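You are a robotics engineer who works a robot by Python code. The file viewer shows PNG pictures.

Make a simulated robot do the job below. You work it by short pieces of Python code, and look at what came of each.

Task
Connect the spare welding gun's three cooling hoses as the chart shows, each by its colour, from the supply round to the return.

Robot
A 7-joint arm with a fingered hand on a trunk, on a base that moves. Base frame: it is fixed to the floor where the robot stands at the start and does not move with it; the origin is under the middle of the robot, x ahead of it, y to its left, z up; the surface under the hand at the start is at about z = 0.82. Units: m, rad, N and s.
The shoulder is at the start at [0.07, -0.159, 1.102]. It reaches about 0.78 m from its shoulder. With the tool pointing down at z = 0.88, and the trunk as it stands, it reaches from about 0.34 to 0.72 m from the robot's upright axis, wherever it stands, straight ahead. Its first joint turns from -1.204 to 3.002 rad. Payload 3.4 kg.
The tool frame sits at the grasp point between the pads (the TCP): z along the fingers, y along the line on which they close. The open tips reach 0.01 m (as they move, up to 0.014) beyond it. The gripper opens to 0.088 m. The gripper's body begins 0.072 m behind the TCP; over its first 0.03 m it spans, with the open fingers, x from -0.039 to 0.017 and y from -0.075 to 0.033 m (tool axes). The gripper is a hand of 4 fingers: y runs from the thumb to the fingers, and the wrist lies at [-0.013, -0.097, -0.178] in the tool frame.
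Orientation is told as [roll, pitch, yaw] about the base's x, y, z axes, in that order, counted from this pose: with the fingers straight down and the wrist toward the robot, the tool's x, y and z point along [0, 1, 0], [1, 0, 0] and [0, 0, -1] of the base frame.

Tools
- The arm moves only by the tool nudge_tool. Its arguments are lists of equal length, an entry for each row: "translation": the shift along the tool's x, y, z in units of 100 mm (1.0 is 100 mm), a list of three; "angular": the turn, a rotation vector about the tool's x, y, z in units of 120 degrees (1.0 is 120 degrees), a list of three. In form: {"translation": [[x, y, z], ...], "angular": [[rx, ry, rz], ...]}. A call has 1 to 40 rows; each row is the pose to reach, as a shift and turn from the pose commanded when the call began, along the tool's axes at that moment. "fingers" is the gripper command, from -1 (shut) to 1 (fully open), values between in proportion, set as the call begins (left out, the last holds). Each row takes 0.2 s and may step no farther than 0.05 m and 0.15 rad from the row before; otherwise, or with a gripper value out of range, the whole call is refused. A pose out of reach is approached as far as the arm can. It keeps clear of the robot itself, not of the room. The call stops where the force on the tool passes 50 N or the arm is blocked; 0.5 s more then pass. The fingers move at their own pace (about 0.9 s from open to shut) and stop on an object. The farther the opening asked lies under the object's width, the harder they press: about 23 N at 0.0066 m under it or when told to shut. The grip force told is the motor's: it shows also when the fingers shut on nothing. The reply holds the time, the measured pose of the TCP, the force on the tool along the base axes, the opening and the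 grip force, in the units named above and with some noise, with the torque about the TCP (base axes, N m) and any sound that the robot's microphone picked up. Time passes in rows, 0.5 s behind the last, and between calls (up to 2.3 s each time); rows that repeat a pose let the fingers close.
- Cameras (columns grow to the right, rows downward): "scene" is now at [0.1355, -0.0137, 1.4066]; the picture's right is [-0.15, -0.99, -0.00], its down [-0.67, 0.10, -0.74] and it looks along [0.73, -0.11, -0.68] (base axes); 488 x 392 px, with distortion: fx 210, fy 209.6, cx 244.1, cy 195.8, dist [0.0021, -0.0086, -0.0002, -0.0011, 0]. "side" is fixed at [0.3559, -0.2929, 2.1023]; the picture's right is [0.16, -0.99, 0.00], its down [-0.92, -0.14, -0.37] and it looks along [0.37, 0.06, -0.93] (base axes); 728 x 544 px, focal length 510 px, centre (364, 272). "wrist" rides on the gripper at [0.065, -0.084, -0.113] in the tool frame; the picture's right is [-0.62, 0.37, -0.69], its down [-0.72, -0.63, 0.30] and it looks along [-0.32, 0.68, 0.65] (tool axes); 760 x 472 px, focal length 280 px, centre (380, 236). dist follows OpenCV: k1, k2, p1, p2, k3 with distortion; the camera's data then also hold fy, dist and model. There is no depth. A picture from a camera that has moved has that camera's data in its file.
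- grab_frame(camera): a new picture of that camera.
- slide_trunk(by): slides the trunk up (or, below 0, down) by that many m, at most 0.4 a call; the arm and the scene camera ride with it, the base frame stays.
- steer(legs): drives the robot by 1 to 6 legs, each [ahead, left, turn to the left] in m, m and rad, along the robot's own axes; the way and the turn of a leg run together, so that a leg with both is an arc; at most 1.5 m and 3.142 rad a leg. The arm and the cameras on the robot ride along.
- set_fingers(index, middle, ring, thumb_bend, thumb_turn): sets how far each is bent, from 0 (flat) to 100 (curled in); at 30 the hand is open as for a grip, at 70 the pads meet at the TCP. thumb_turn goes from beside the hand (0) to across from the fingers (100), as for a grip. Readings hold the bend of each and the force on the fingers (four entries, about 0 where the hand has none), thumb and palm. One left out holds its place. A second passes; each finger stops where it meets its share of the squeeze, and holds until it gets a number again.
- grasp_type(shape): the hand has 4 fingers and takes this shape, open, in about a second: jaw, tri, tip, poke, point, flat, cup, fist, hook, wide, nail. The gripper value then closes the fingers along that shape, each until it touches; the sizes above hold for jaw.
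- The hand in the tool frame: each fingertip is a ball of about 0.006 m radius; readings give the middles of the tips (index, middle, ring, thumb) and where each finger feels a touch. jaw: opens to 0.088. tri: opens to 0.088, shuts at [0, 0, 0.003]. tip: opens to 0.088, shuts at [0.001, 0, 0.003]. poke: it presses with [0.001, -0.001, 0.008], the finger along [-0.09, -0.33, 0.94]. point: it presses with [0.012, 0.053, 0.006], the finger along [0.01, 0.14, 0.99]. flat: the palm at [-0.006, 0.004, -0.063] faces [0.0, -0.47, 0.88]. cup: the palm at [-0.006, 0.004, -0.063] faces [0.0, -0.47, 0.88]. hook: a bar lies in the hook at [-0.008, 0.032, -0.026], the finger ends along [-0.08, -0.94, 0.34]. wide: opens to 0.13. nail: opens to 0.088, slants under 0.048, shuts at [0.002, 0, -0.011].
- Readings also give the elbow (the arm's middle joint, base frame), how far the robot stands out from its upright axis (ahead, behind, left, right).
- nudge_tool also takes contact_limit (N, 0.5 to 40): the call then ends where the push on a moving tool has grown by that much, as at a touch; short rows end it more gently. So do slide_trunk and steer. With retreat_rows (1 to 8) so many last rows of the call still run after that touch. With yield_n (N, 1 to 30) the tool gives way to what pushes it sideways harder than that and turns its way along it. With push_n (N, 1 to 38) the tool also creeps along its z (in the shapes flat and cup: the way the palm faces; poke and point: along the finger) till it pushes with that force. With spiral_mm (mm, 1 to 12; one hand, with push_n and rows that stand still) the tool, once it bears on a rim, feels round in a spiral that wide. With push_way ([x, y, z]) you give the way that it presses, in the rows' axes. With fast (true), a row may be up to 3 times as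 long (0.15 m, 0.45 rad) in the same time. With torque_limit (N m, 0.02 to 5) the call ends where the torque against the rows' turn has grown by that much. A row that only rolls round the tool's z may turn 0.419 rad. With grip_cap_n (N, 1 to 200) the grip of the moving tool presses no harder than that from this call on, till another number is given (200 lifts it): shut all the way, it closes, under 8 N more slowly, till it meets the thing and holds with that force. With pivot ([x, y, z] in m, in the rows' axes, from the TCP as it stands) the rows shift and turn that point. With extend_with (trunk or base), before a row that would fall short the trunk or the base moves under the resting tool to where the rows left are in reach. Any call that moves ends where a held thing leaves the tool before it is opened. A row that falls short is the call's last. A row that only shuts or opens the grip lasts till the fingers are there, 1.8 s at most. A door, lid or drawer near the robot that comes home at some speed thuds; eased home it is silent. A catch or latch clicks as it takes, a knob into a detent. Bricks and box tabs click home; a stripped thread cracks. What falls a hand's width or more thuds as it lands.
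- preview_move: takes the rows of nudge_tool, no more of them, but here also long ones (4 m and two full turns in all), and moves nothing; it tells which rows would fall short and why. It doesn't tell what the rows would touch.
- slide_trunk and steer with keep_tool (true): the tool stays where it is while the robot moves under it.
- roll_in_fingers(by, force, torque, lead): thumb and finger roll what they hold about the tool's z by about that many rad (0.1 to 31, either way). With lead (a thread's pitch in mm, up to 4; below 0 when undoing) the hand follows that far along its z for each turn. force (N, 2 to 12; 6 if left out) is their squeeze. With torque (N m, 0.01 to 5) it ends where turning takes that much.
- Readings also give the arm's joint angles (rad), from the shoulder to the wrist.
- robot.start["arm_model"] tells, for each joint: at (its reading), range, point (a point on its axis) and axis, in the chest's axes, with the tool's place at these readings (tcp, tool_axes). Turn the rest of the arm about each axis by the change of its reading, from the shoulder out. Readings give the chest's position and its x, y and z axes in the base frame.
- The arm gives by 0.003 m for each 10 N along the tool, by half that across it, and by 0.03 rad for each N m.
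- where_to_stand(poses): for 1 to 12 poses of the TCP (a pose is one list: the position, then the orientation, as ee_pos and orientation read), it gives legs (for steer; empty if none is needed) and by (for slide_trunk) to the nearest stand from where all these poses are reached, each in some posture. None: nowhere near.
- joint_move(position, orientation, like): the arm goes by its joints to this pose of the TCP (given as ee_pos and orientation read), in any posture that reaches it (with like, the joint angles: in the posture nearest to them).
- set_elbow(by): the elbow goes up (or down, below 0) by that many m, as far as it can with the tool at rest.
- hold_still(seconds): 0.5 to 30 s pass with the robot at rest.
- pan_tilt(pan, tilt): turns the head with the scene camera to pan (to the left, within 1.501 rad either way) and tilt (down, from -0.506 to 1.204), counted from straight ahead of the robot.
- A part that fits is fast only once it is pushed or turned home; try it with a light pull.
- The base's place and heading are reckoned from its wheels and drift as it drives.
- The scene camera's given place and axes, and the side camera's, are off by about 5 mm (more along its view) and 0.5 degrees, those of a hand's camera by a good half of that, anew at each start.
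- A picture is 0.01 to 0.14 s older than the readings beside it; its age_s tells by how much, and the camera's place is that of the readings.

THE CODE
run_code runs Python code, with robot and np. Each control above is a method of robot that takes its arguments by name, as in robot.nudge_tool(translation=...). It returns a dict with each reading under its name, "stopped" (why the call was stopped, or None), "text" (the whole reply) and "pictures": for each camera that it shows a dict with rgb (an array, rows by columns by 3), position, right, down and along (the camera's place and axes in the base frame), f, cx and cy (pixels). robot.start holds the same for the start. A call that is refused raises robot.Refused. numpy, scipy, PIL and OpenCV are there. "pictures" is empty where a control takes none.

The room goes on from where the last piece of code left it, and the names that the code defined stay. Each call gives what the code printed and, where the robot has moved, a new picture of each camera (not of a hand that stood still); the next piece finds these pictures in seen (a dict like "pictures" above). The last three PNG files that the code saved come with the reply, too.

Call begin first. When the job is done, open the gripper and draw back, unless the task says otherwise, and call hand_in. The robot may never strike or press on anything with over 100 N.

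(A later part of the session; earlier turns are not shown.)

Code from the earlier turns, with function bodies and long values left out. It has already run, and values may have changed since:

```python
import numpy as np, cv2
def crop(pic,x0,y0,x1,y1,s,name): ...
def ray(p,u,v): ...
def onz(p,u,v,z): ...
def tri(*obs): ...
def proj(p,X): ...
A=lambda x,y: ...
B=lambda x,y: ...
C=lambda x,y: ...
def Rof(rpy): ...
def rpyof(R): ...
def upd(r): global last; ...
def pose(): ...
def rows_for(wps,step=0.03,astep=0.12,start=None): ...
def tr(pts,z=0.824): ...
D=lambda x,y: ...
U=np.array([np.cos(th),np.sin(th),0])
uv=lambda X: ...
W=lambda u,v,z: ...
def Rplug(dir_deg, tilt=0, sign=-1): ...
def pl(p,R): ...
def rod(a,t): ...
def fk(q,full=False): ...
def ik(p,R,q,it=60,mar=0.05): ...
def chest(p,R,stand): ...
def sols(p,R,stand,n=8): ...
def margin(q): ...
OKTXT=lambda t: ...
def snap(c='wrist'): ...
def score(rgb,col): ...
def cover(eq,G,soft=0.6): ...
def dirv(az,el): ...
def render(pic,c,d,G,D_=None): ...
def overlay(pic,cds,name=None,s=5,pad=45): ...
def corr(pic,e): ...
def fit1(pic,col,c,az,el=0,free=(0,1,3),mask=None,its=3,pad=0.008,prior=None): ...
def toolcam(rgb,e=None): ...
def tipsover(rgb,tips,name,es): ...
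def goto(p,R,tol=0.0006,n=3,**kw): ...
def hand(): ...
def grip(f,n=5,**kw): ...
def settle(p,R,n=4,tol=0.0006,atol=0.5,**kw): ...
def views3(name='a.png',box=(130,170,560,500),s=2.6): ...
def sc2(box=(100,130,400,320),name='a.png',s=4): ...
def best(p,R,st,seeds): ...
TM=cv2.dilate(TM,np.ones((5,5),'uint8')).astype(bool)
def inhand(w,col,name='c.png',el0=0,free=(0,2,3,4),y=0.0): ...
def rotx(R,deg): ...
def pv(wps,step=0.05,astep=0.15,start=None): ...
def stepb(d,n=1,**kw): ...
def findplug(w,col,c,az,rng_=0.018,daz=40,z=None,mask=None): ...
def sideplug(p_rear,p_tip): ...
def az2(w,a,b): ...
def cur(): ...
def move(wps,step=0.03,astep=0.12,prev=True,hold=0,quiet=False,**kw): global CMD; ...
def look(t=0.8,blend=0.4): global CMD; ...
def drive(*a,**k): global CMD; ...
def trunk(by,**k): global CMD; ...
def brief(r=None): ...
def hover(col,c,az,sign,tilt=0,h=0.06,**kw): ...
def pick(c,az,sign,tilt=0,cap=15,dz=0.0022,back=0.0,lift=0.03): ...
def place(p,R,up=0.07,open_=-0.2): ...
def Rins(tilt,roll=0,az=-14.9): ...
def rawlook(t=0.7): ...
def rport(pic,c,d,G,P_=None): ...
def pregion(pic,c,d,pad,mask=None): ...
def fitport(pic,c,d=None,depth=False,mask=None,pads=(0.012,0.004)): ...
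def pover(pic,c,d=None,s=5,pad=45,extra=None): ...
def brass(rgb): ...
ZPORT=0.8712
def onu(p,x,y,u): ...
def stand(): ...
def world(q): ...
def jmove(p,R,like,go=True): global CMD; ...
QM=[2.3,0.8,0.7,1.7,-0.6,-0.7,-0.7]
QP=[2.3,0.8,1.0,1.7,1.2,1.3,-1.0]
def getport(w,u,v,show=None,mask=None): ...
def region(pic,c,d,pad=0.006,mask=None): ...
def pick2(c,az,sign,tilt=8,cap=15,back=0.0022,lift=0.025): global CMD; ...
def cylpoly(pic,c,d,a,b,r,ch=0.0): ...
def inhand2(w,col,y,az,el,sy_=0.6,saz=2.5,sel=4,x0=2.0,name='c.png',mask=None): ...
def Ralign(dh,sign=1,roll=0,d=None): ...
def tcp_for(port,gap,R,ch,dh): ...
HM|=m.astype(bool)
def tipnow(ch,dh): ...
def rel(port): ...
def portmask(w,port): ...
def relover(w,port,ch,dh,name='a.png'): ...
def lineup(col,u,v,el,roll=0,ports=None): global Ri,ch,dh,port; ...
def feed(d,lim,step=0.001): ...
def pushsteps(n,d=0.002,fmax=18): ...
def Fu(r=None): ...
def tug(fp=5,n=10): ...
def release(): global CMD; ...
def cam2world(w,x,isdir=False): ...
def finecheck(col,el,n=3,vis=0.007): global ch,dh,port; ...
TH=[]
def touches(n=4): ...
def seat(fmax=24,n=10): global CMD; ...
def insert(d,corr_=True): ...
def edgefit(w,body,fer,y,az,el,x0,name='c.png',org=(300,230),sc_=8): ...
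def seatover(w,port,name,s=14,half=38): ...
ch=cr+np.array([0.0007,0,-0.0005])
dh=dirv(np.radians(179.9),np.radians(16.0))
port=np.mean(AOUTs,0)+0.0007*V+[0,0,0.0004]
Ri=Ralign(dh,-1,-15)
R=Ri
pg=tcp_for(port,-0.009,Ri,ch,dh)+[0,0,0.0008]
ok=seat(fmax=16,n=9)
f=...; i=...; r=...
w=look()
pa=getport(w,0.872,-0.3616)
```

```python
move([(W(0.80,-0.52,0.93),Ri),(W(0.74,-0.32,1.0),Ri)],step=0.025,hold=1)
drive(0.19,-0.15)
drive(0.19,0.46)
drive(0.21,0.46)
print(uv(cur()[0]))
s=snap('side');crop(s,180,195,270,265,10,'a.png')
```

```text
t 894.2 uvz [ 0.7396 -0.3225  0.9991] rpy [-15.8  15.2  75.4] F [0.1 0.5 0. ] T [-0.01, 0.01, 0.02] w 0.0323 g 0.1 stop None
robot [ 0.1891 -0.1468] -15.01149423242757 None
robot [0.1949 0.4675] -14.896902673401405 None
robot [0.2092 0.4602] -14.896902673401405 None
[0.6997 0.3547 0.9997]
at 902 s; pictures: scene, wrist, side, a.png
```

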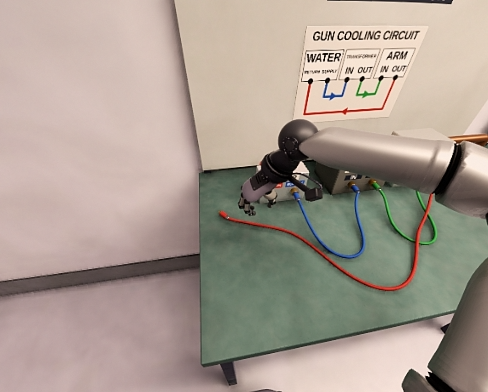

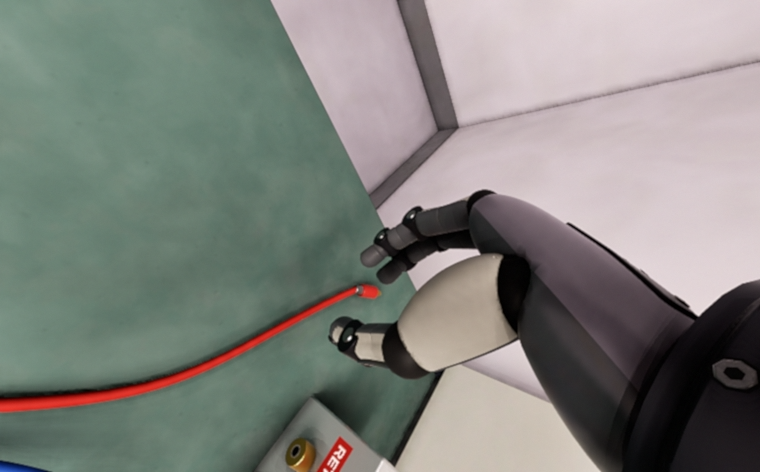

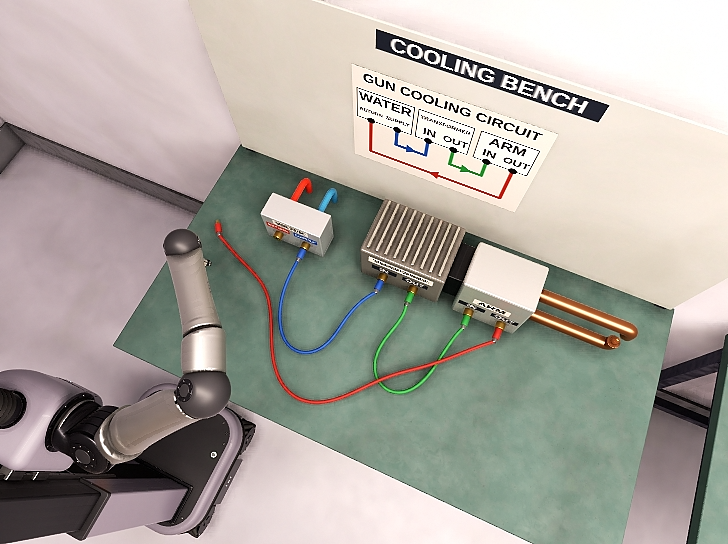

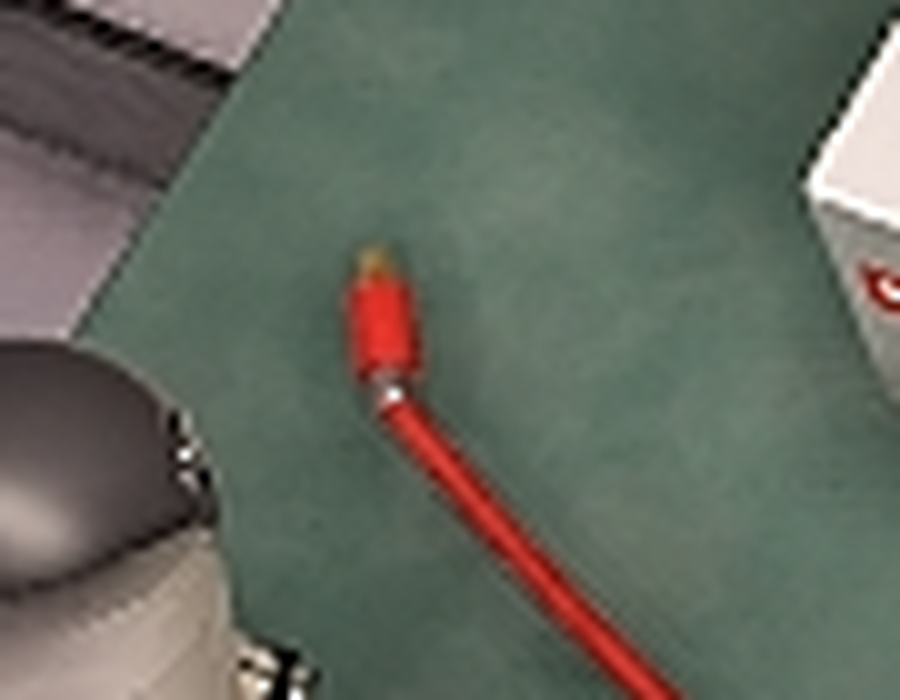

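```python
c,az=sideplug((219.0,235.5),(217.3,219.7));print(uv(c),az)
R=Rplug(az,13,-1)
pr=W(0.870,0.26,ZPORT)
print(pv([(c+[0,0,0.06],R),(c,R),(c+[0,0,0.05],R),(tcp_for(pr,0.05,Ri,ch,dh),Ri),(tcp_for(pr,-0.018,Ri,ch,dh),Ri)],start=cur()))
c,az=hover('r',c,az,-1,tilt=13);hand()
```

```text
[0.8409 0.4393 0.8297] 20.447056082559435
16 would fall short: row 5, 6, 7, 8, 9 (row 5: the arm is stretched; short by 0.017 m and 0.052 rad; another posture of the arm reaches the last pose; with extend_with the robot looks for a place from which the rows are in reach)
False
PREVIEW: would fall short: row 8, 9 (row 8: the arm is stretched; short by 0.028 m and 0.087 rad; no clear posture reaches the last pose from here; it does with the base 0.1 m ahead and 0.0 to the left; it does with the tool turned by [0.175, -0.489, 0.0] rad about the base axes; with extend_with the robot looks for a place from which the rows are in reach)
fingertips at the last pose, as now bent (base frame): [[0.926, 0.24, 0.885], [0.94, 0.245, 0.889], [0.951, 0.22, 0.94], [0.948, 0.202, 0.888]]
Traceback (most recent call last):
  File "code129", line 5, in <module>
    c,az=hover('r',c,az,-1,tilt=13);hand()
         ~~~~~^^^^^^^^^^^^^^^^^^^^^
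  File "code42", line 39, in hover
    move([(np.array(c)+off+[0,0,h],R)],hold=1,fingers=-0.25,quiet=True,**kw)
    ~~~~^^^^^^^^^^^^^^^^^^^^^^^^^^^^^^^^^^^^^^^^^^^^^^^^^^^^^^^^^^^^^^^^^^^^
  File "code42", line 11, in move
    if not OKTXT(t): print('PREVIEW:',t);raise RuntimeError('falls short')
                                         ^^^^^^^^^^^^^^^^^^^^^^^^^^^^^^^^^
RuntimeError: falls short
at 902 s; pictures: scene, wrist, side
```

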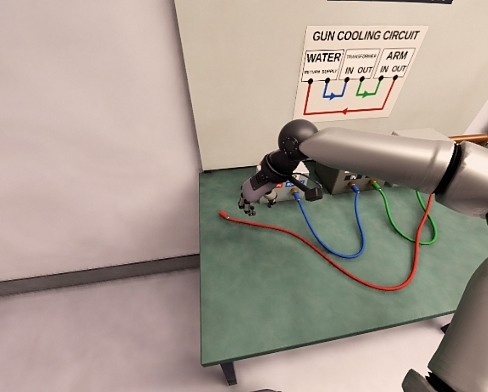

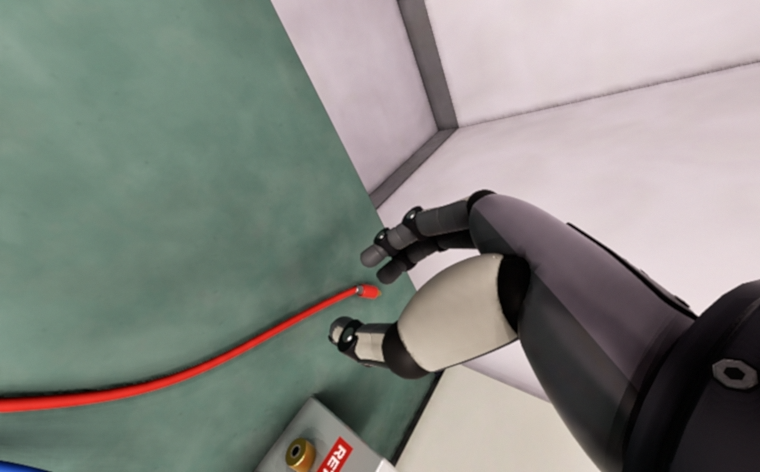

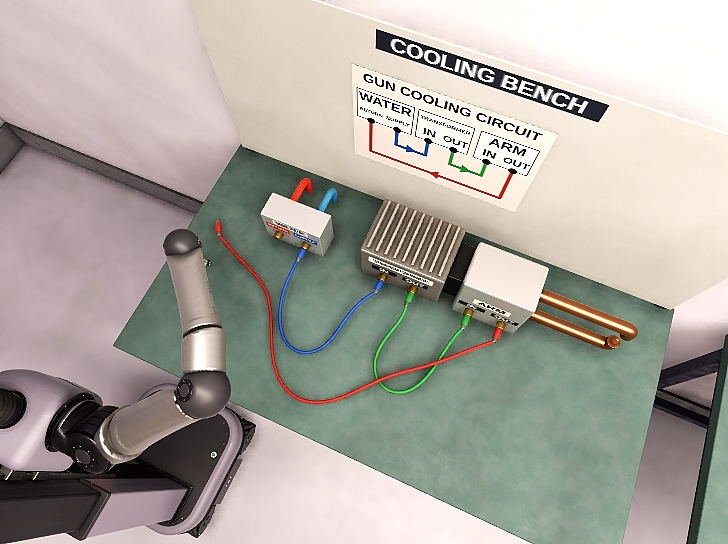

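```python
print(QP,QM)
p,R=cur()
move([(W(0.66,0.36,1.10),R)],step=0.03,hold=1)
Rp=Rplug(-5,7,1)
r=jmove(W(0.66,0.36,1.10),Rp,QP);hand()
R=Rplug(az,7,1)
Rq=Ralign(dirv(0,np.radians(7)),1,0)
print(pv([(c+[0,0,0.06],R),(c,R),(c+[0,0,0.05],R),(pr-0.075*U,Rq),(pr-0.008*U,Rq)],start=cur()))
```

```text
[2.3, 0.8, 1.0, 1.7, 1.2, 1.3, -1.0] [2.3, 0.8, 0.7, 1.7, -0.6, -0.7, -0.7]
t 903.4 uvz [0.657  0.3617 1.0998] rpy [-15.9  15.1  75.7] F [ 0.5 -0.4 -0.7] T [0.01, 0.02, 0.01] w 0.0323 g 0.1 stop None
q [ 2.56  0.41  1.05  1.7   1.92  1.88 -0.76] e 0.0001 tcp u max 0.806 z min 1.1 elbow z min 1.241
t 908.0 uvz [0.6607 0.3602 1.0996] rpy [  6.9   0.  -94.9] F [ 0.4 -0.3 -0.2] T [0.0, 0.02, 0.01] w 0.0323 g 0.0 stop None
[2.58, 0.403, 1.035, 1.707, 1.934, 1.874, -0.764]
tips [[0.0072, 0.0207, 0.0032], [-0.0078, 0.021, 0.0037], [-0.0215, -0.0064, -0.0476], [-0.0008, -0.0226, 0.003]] ff [0.0, 0.0, 0.0, 0.0, 0.0, 0.1] touch None q [2.58, 0.403, 1.035, 1.707, 1.934, 1.874, -0.764]
17 every row is in reach
True
at 908 s; pictures: scene, wrist, side
```

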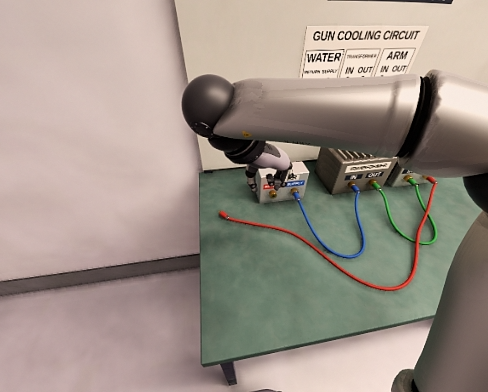

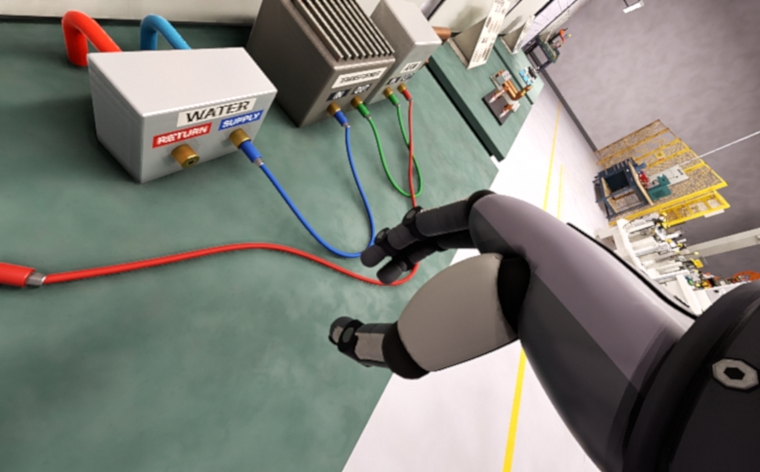

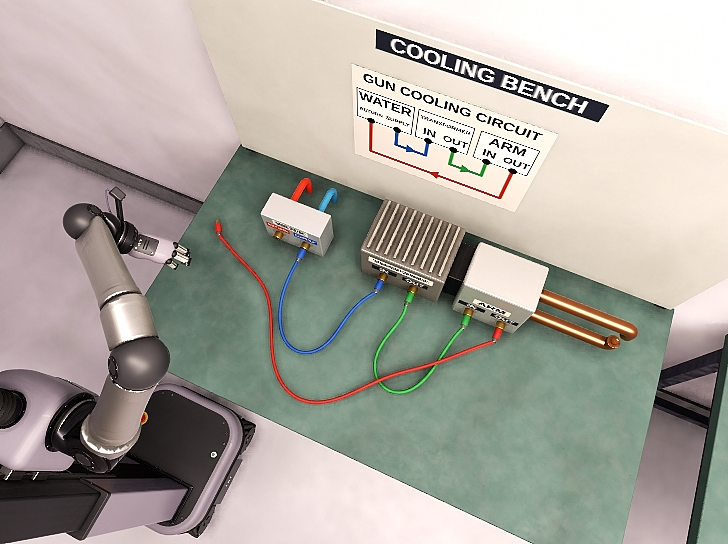

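```python
c,az=hover('r',c,az,1,tilt=7);hand()
```

```text
plug r uv [0.8454 0.4451 0.8297] az 21.6 score 1.6 rms 0.151
tips [[0.0062, 0.022, 0.0029], [-0.0071, 0.0217, 0.0035], [-0.0215, -0.0064, -0.0476], [0.0, -0.0237, 0.0019]] ff [0.0, 0.1, 0.1, 0.0, 0.0, 0.0] touch None q [1.998, 0.108, 0.869, 1.237, 1.553, 1.286, -1.075]
at 912 s; pictures: scene, wrist, side, b.png
```

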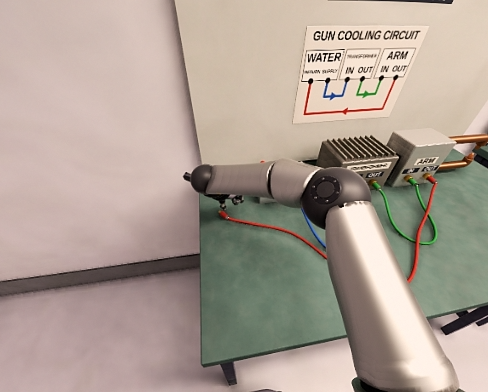

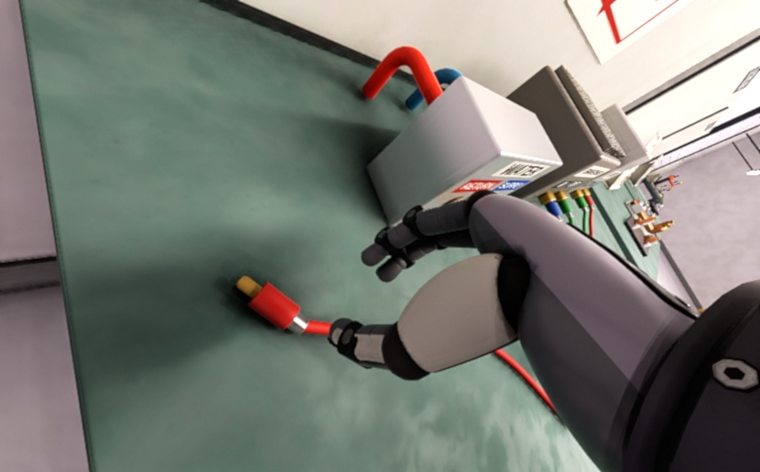

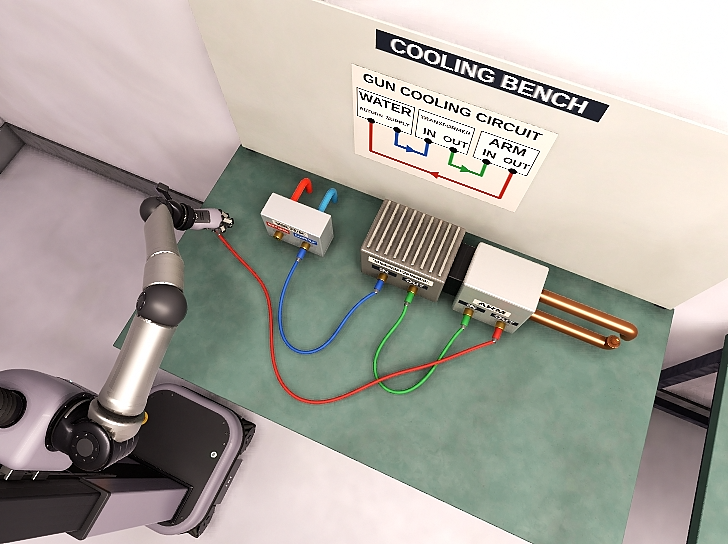

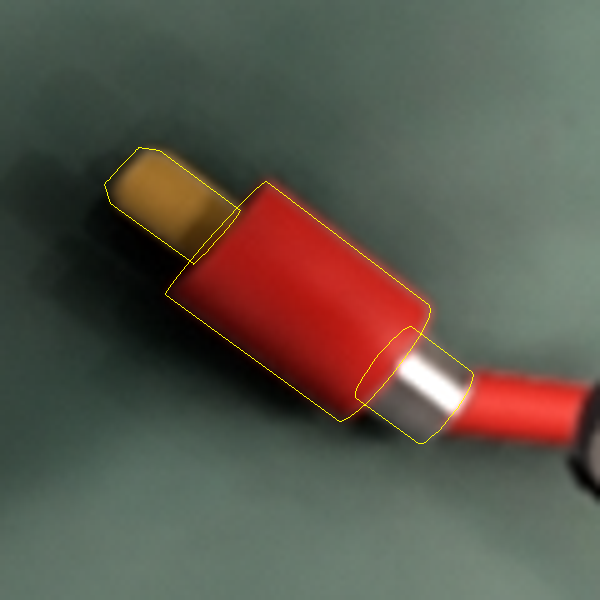

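```python
TH.clear();pick2(c,az,1,tilt=7,cap=14,back=0.0015)
y,a=touches(5);w=look();ch,dh=inhand2(w,'r',y,a,7,0.1,0.3,20,x0=0)
```

```text
t 916.3 uvz [0.8431 0.4437 0.8311] rpy [  7.   -0.3 -68.2] F [0.1 0.7 1.1] T [-0.01, 0.01, 0.03] w 0.0272 g 0.0 stop stopped in row 7: the force on the tool changed by as much as was asked; the commanded pose now lies on the row's line, as far along as the tool got
at [-0.9 -0.4  1.6] F [-0.3, 0.1, 0.45]
t 919.0 uvz [0.8431 0.4435 0.8313] rpy [  7.   -0.3 -68.3] F [ 0.1 -0.2  1.3] T [-0.02, 0.0, 0.02] w 0.0111 g 14.2 stop None
tips [[0.0067, 0.0099, 0.0028], [-0.0077, 0.0101, 0.0026], [-0.0207, -0.006, -0.0532], [-0.0003, -0.0136, 0.0024]] ff [6.6, 8.2, 0.1, 0.0, 13.5, 0.1] touch [[0.0075, 0.0058, 0.0038], [-0.0059, 0.0077, 0.0038], None, [-0.0002, -0.0099, 0.0018]] q [1.847, 0.005, 0.836, 1.089, 1.506, 1.222, -1.058]
t 920.6 uvz [0.8435 0.4436 0.8552] rpy [  7.   -0.2 -68.3] F [-0.6 -0.5  0.1] T [0.0, 0.02, -0.02] w 0.011 g 14.1 stop None
tips [[0.0067, 0.0099, 0.0028], [-0.007, 0.0097, 0.004], [-0.0217, -0.0043, -0.0553], [-0.0003, -0.0136, 0.0024]] ff [6.6, 6.7, 0.0, 0.1, 13.2, 0.0] touch [[0.0073, 0.006, 0.004], [-0.0073, 0.0072, 0.0024], None, [0.0, -0.0098, 0.0016]] q [1.89, 0.017, 0.857, 1.101, 1.527, 1.251, -1.086]
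touch [[7.4, 5.8, 3.8], [-7.4, 7.2, 3.1], [-0.1, -10.1, 1.7]] y -1.81 az -5.3 n 5
in hand [ 2.9 -1.6  0.8 -4.6  7.2] tip [29.6 -3.7  4.2] rms 0.156
at 924 s; pictures: scene, wrist, side, c.png
```

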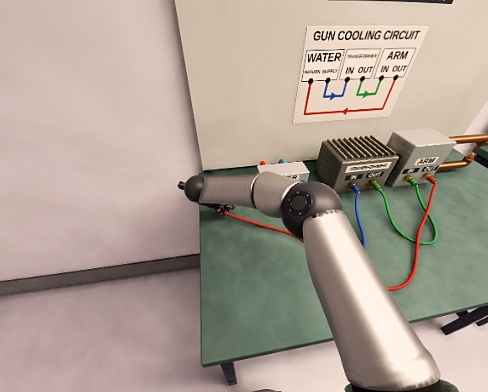

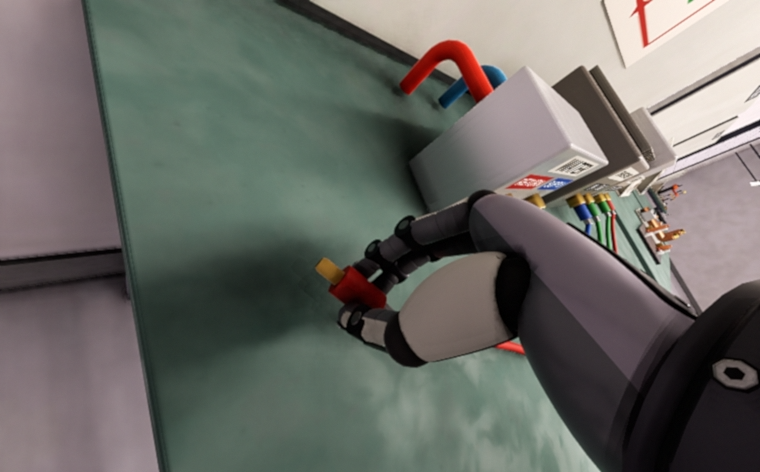

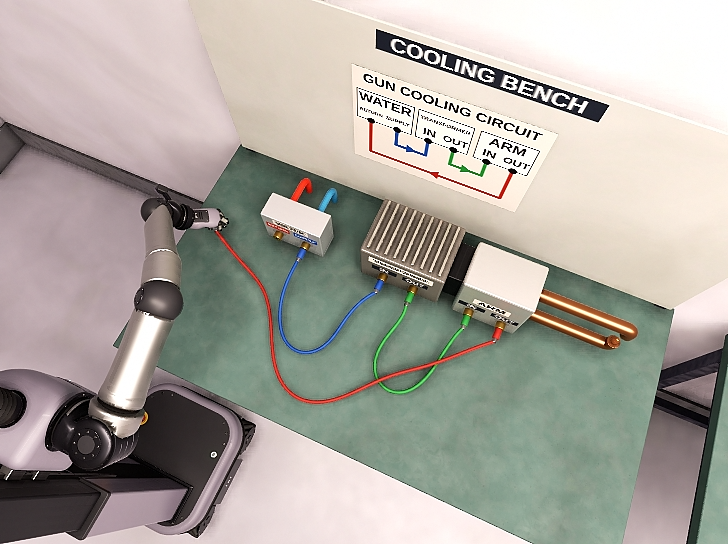

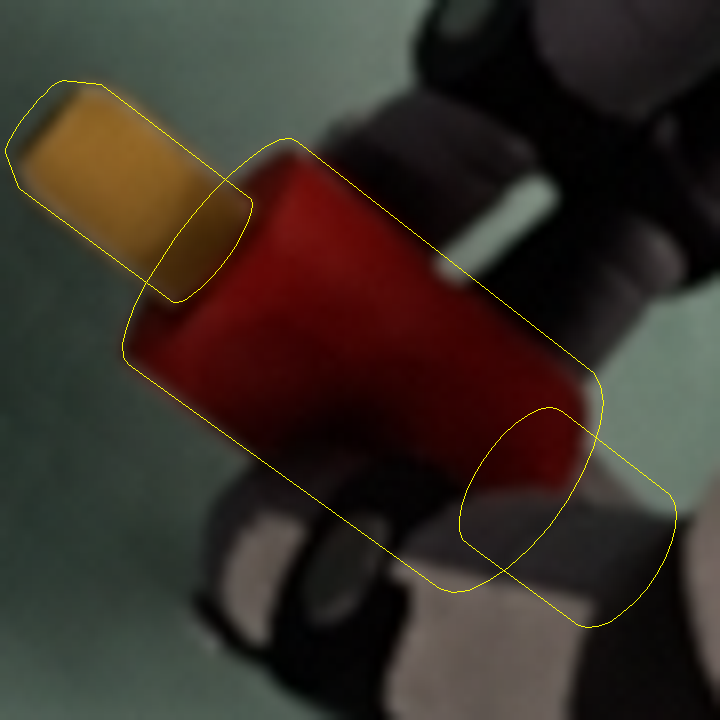

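```python
p,R=cur();Ri=Ralign(dh,1,0)
move([(W(0.79,0.42,0.885),R),(W(0.76,0.27,0.885),Ri)],step=0.012,astep=0.05,hold=1)
w=look();p0=getport(w,0.872,0.264,'b.png',HM);hand()
y,a=touches(3);w=look(0.5,0);ch,dh=inhand2(w,'r',y,a,7,0.1,0.3,20,x0=ch[0]*1000)
```

```text
t 928.6 uvz [0.7618 0.2704 0.8849] rpy [   7.     0.7 -109.3] F [ 0.1 -0.2 -0.6] T [0.02, 0.02, -0.01] w 0.0101 g 13.7 stop None
port [0.8707 0.2665 0.8712] 0.14
tips [[0.0081, 0.0094, 0.0027], [-0.0068, 0.0103, 0.0022], [-0.0218, -0.0029, -0.0559], [-0.0003, -0.0136, 0.0024]] ff [7.0, 7.2, 0.0, 0.1, 14.0, 0.1] touch [[0.008, 0.0057, 0.0036], [-0.0064, 0.0054, 0.0033], None, [-0.0006, -0.0115, 0.0018]] q [2.122, 0.396, 0.723, 1.506, 1.689, 1.51, -0.585]
touch [[7.7, 5.9, 3.7], [-7.3, 6.7, 3.1], [-0.2, -10.3, 2.0]] y -2.01 az -3.2 n 8
in hand [ 2.6 -1.9  0.1 -2.6 13.1] tip [28.9 -3.1  6.2] rms 0.155
at 931 s; pictures: scene, wrist, side, b.png, c.png
```

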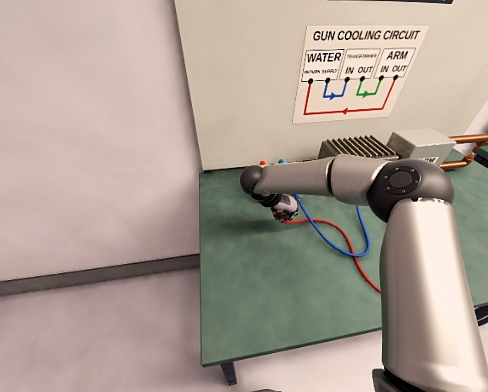

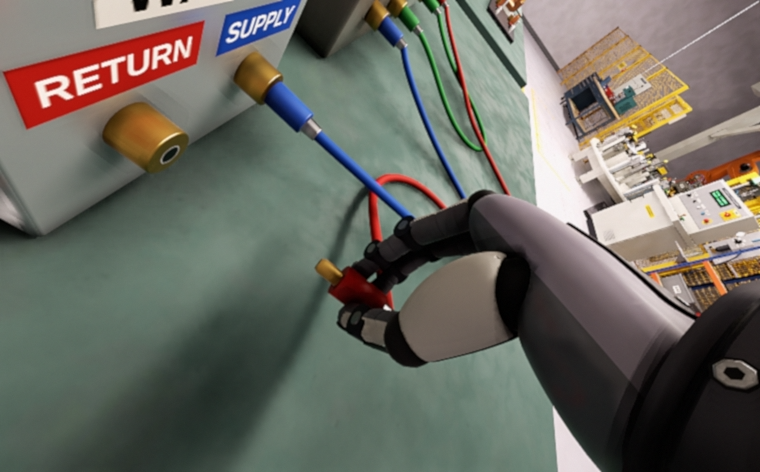

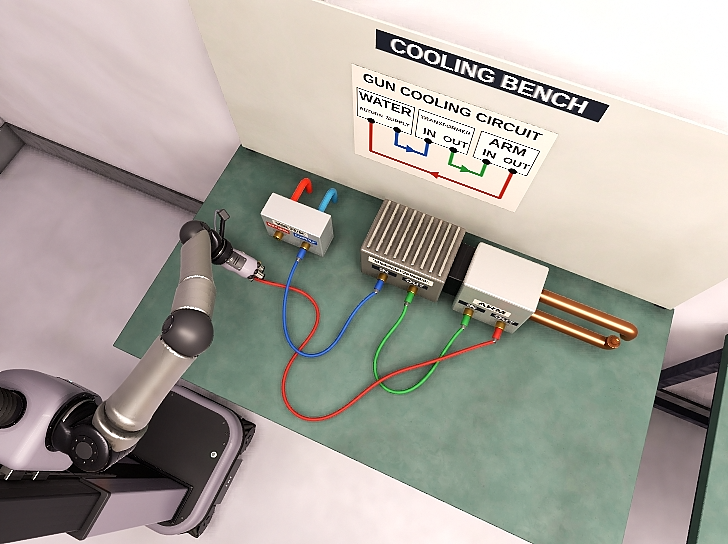

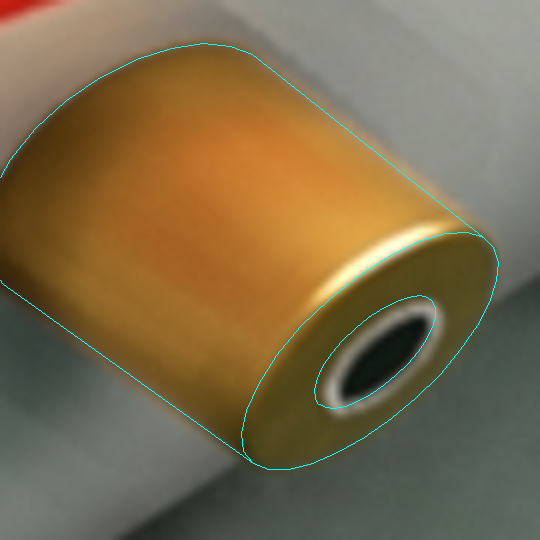

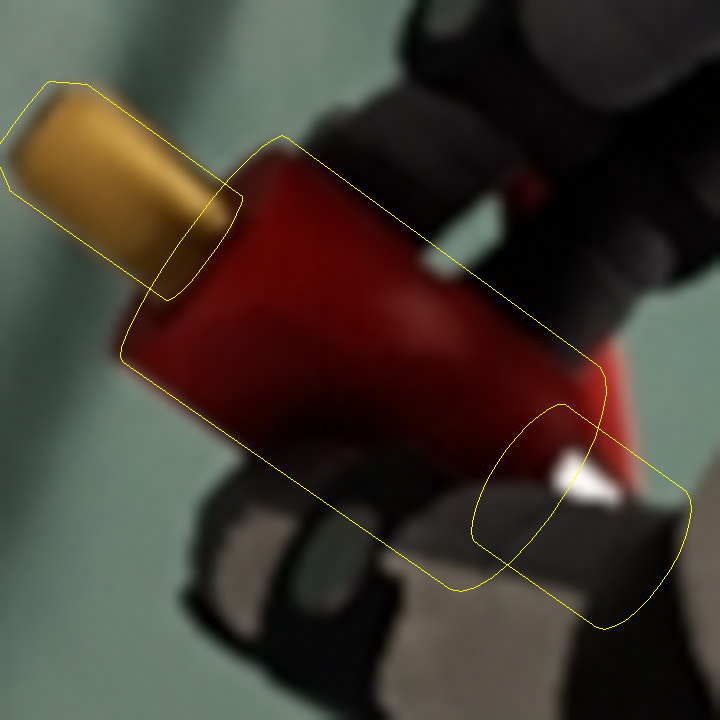

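```python
move([(W(0.795,0.268,0.875),Ri)],step=0.01,hold=1,contact_limit=4)
TH.clear();y,a=touches(8);w=look();p1=getport(w,*uv(p0)[:2],None,HM)
TMr=TM.copy();TMr[:,378:]=True
ch,dh=inhand2(w,'r',y,a,7,0.1,0.3,20,x0=ch[0]*1000,mask=TMr)
crop(w,300,230,430,340,8,'a.png')
```

```text
t 933.3 uvz [0.7941 0.2678 0.8761] rpy [   7.3    0.2 -109.3] F [-0.8  0.5  0.6] T [-0.01, 0.0, 0.01] w 0.0101 g 13.7 stop None
touch [[8.1, 6.2, 3.8], [-6.8, 6.1, 2.6], [-0.1, -11.1, 1.9]] y -2.46 az 0.6 n 8
port [0.8713 0.2657 0.8712] 0.153
in hand [ 2.8 -2.4  0.1  0.7 15.8] tip [28.8 -2.1  7.4] rms 0.143
at 938 s; pictures: scene, wrist, side, c.png, a.png
```

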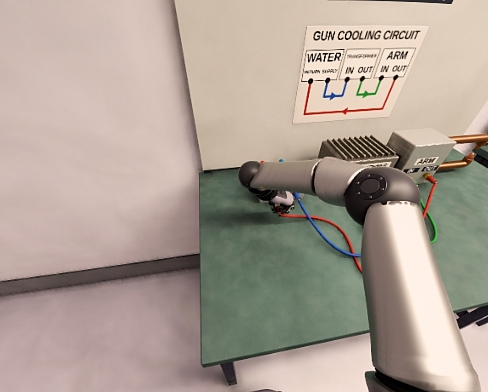

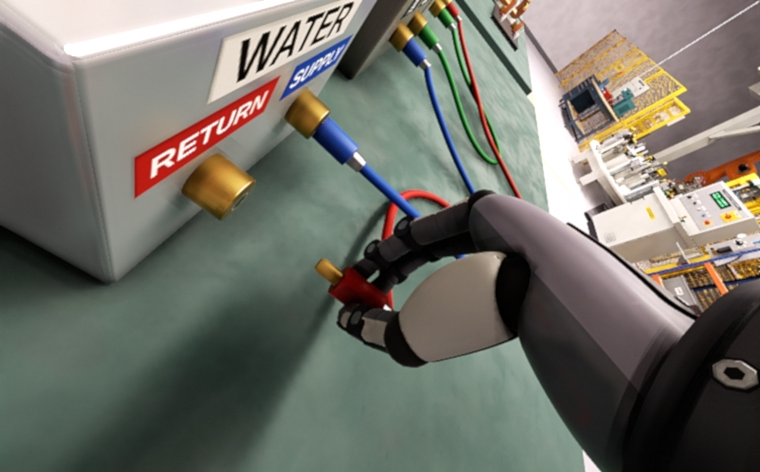

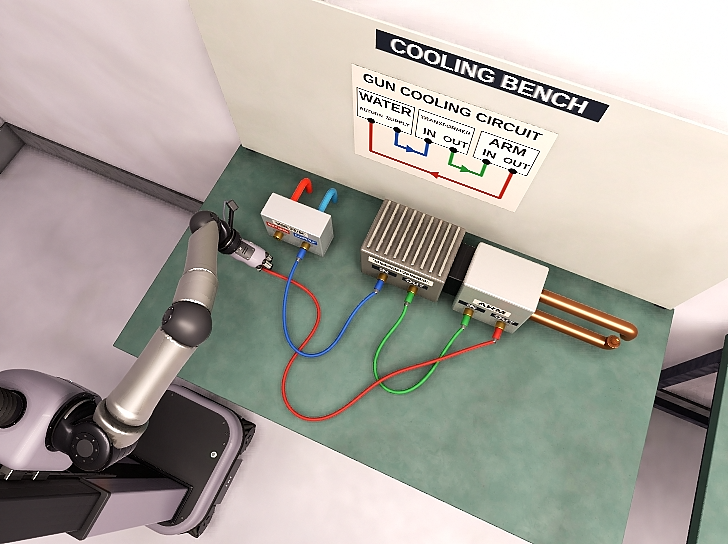

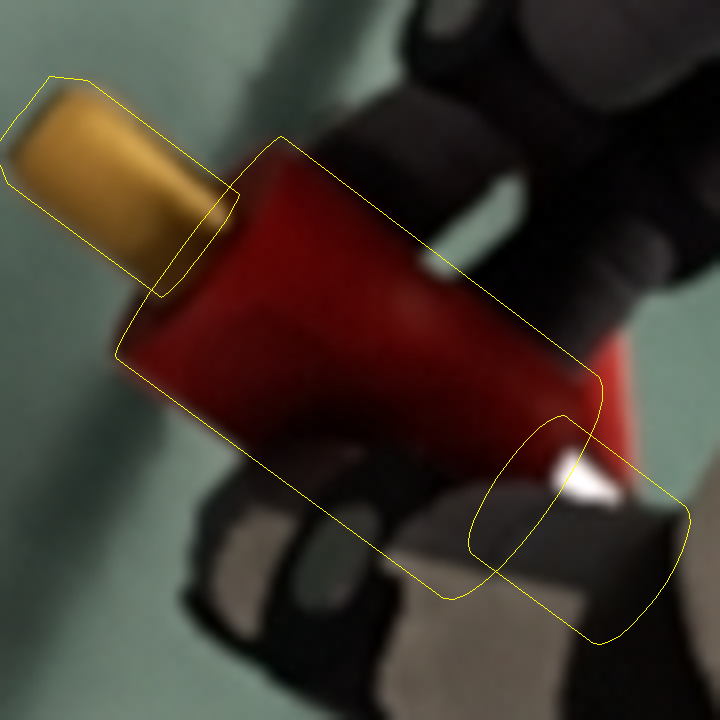

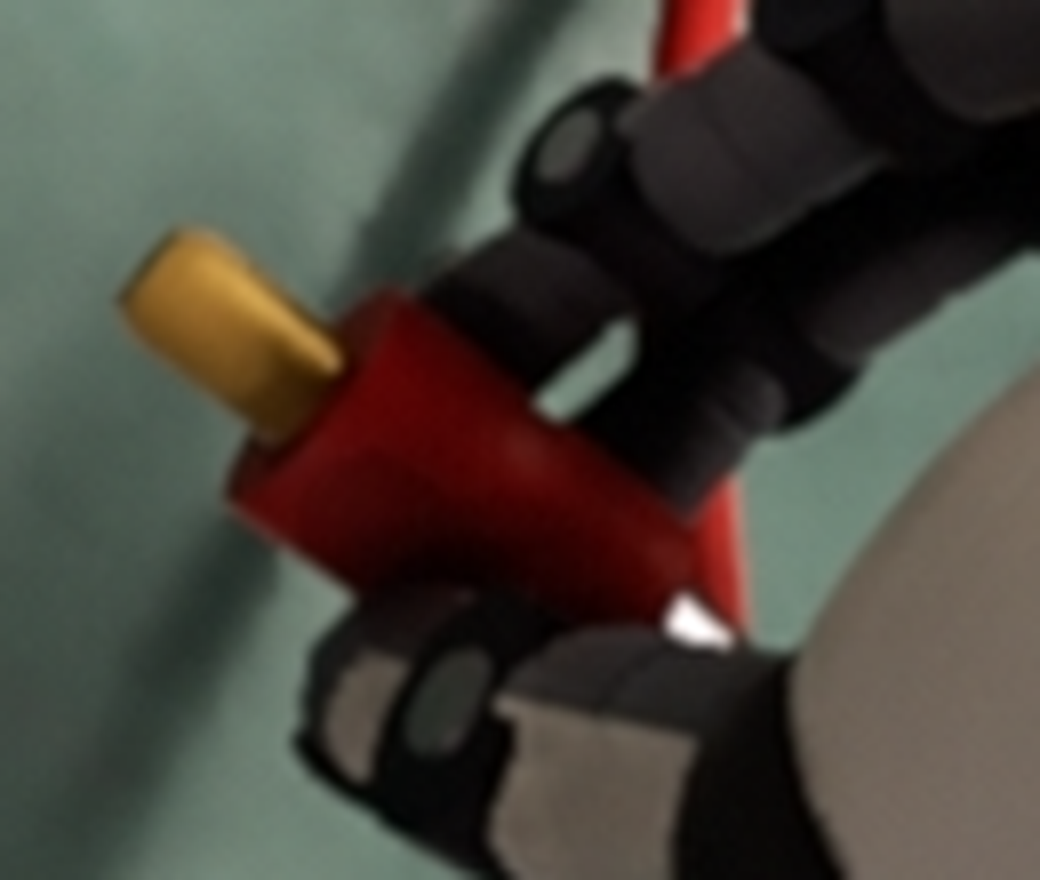

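```python
ch,dh=inhand2(w,'r',-2.1,-1.8,11.5,0.1,0.3,20,x0=2.8,mask=TMr)
Ri=Ralign(dh,1,0);port=(p0+p1)/2
print(pv([(tcp_for(port,0.025,Ri,ch,dh),Ri),(tcp_for(port,-0.018,Ri,ch,dh),Ri)],start=cur()))
move([(tcp_for(port,0.026,Ri,ch,dh),Ri)],step=0.008,hold=1,quiet=True,contact_limit=4)
w=look();p2=getport(w,*uv(port)[:2],'b.png',HM);port=(p0+p1+p2)/3
move([(tcp_for(port,0.007,Ri,ch,dh),Ri)],step=0.005,hold=1,contact_limit=4)
w=look();print('rel',rel(port))
def finecheck2(col,y,a,el,vis=0.007):
    global ch,dh,port
    w=look(0.5,0)
    ch,dh=inhand2(w,col,y,a,el,0.1,0.3,20,x0=ch[0]*1000,mask=TMr|portmask(w,port))
    m=np.zeros((472,760),'uint8');cv2.fillPoly(m,[np.round(cylpoly(w,port,U,vis+0.002,0.04,0.02)[0]).astype(np.int32)],1)
    q=cylpoly(toolcam(None),ch,dh,0,0.028,0.0055)[0];cv2.fillPoly(m,[np.round(q).astype(np.int32)],1)
    o=w['position'];c,e=fitport(w,port,pads=(0.004,0.004),mask=m.astype(bool)|TM);c=o+(c-o)*(ZPORT-o[2])/(c[2]-o[2])
    d=uv(cam2world(w,ch+0.027*dh)-c);print('port',np.round(uv(c),4),round(e,3),'tip-port mm',np.round(d*1000,1),'dir',np.round(uv(cam2world(w,dh,True)),3),'rel',rel(c))
    relover(w,c,ch,dh);port=c;return d
touches(4)
d=finecheck2('r',-2.1,-1.8,11.5)
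```

```text
in hand [ 2.6 -2.   0.5 -1.4 13.5] tip [28.9 -2.7  6.8] rms 0.144
2 every row is in reach
True
port [0.8702 0.2648 0.8712] 0.147
t 941.5 uvz [0.8335 0.2621 0.8707] rpy [  13.3    0.1 -106.6] F [-0.7  0.  -0.4] T [-0.01, 0.01, -0.01] w 0.0101 g 13.7 stop None
rel [-7.4 -1.8 -0.3]
touch [[8.2, 6.3, 3.9], [-6.9, 6.1, 2.7], [-0.1, -11.0, 1.9]] y -2.41 az 0.8 n 12
in hand [ 2.4 -2.   0.3 -1.2 14.7] tip [28.6 -2.6  7.2] rms 0.145
port [0.87   0.2663 0.8712] 0.221 tip-port mm [-6.5 -1.  -1.7] dir [ 1.    -0.008 -0.024] rel [-7.  -2.6 -0.8]
at 945 s; pictures: scene, wrist, side, b.png, c.png, a.png
```

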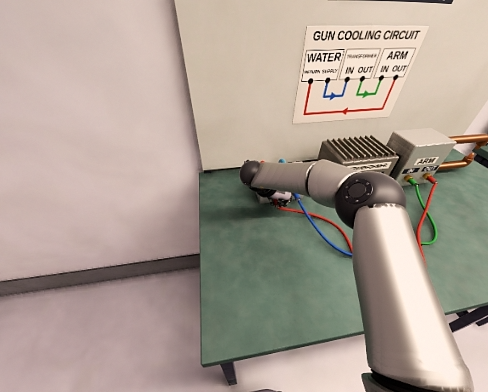

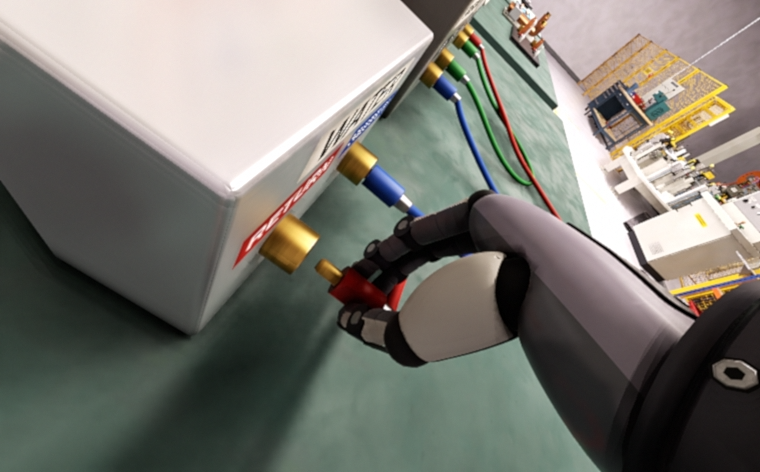

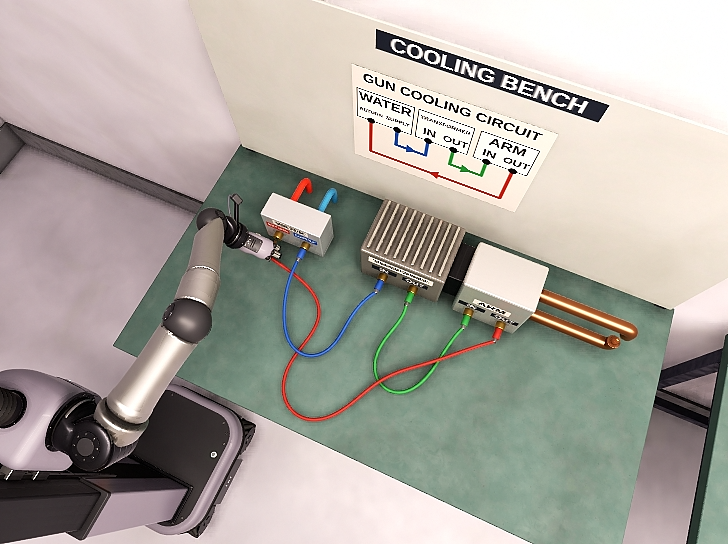

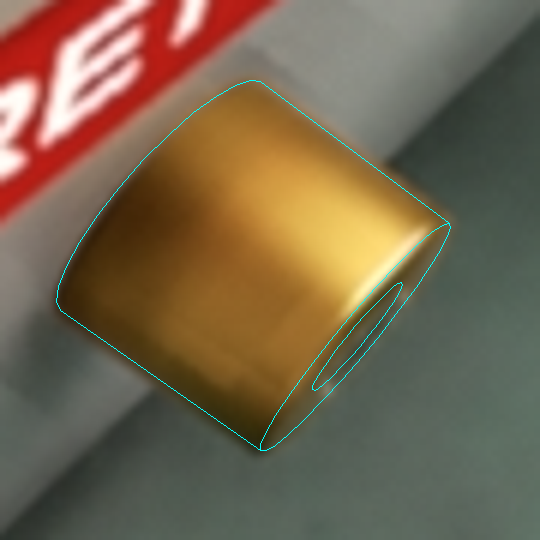

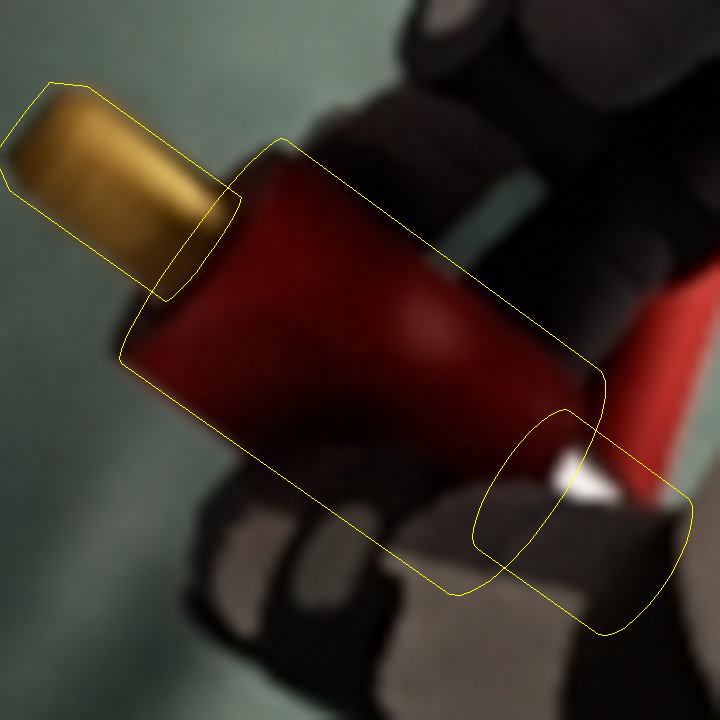

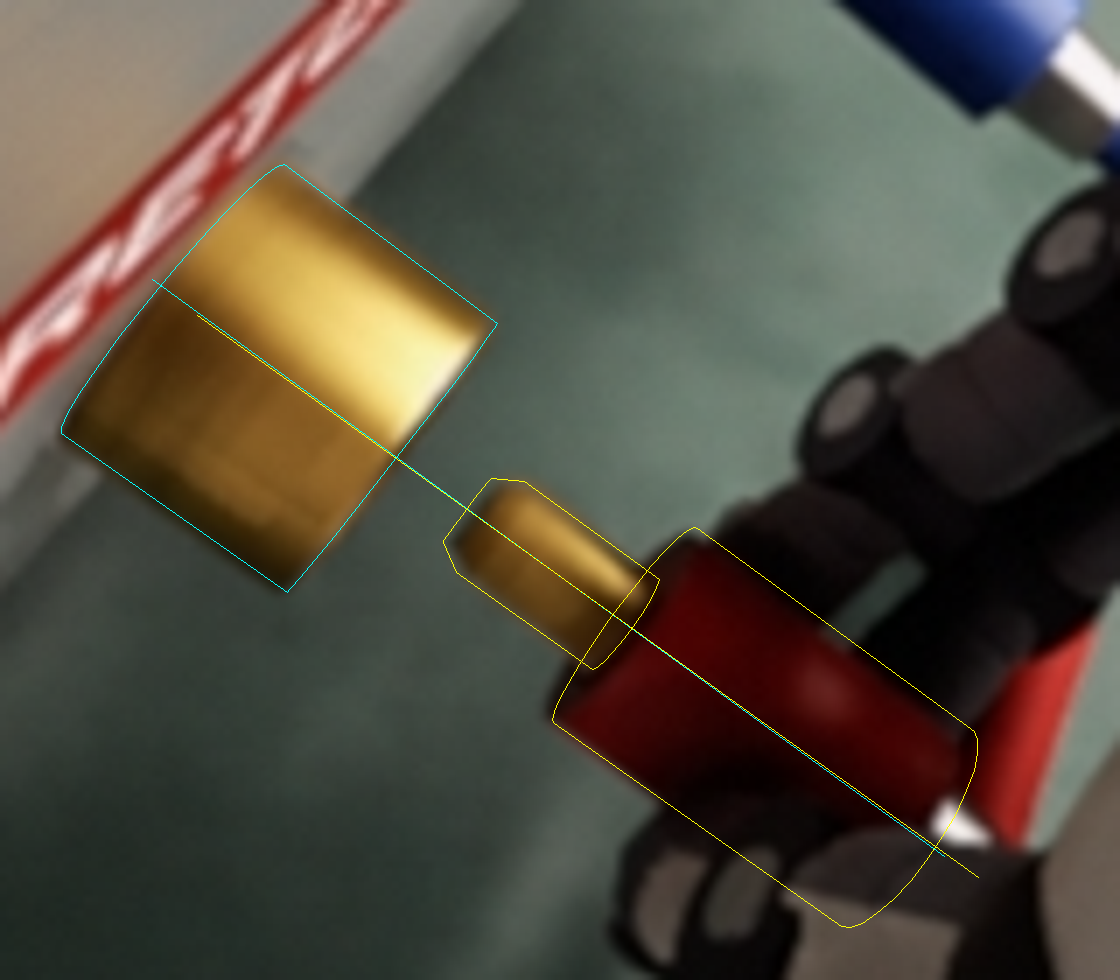

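```python
p,R=cur()
move([(p+W(0,0.0006,0.0008),R)],hold=1,prev=False,quiet=True)
r=feed(0.015,6)
w=look(0.5,0);relover(w,port,ch,dh);hand()
```

```text
t 948.5 uvz [0.8459 0.2626 0.8708] rpy [  13.3    0.  -106.6] F [-5.2 -0.  -0.9] T [0.04, 0.05, -0.04] w 0.0099 g 13.9 stop None
  rel [ 5.4 -1.9 -0.8] F [-5.5 -0.9 -0.6] []
tips [[0.0081, 0.0094, 0.0027], [-0.007, 0.0101, 0.0036], [-0.0218, -0.0029, -0.0559], [-0.0007, -0.0142, 0.0021]] ff [7.3, 7.3, 0.0, 0.0, 14.2, 0.1] touch [[0.0065, 0.006, 0.0046], [-0.0072, 0.0052, 0.0031], None, [0.0004, -0.0106, 0.0027]] q [1.939, 0.262, 0.728, 1.089, 1.621, 1.398, -0.749]
at 950 s; pictures: scene, wrist, side, a.png
```

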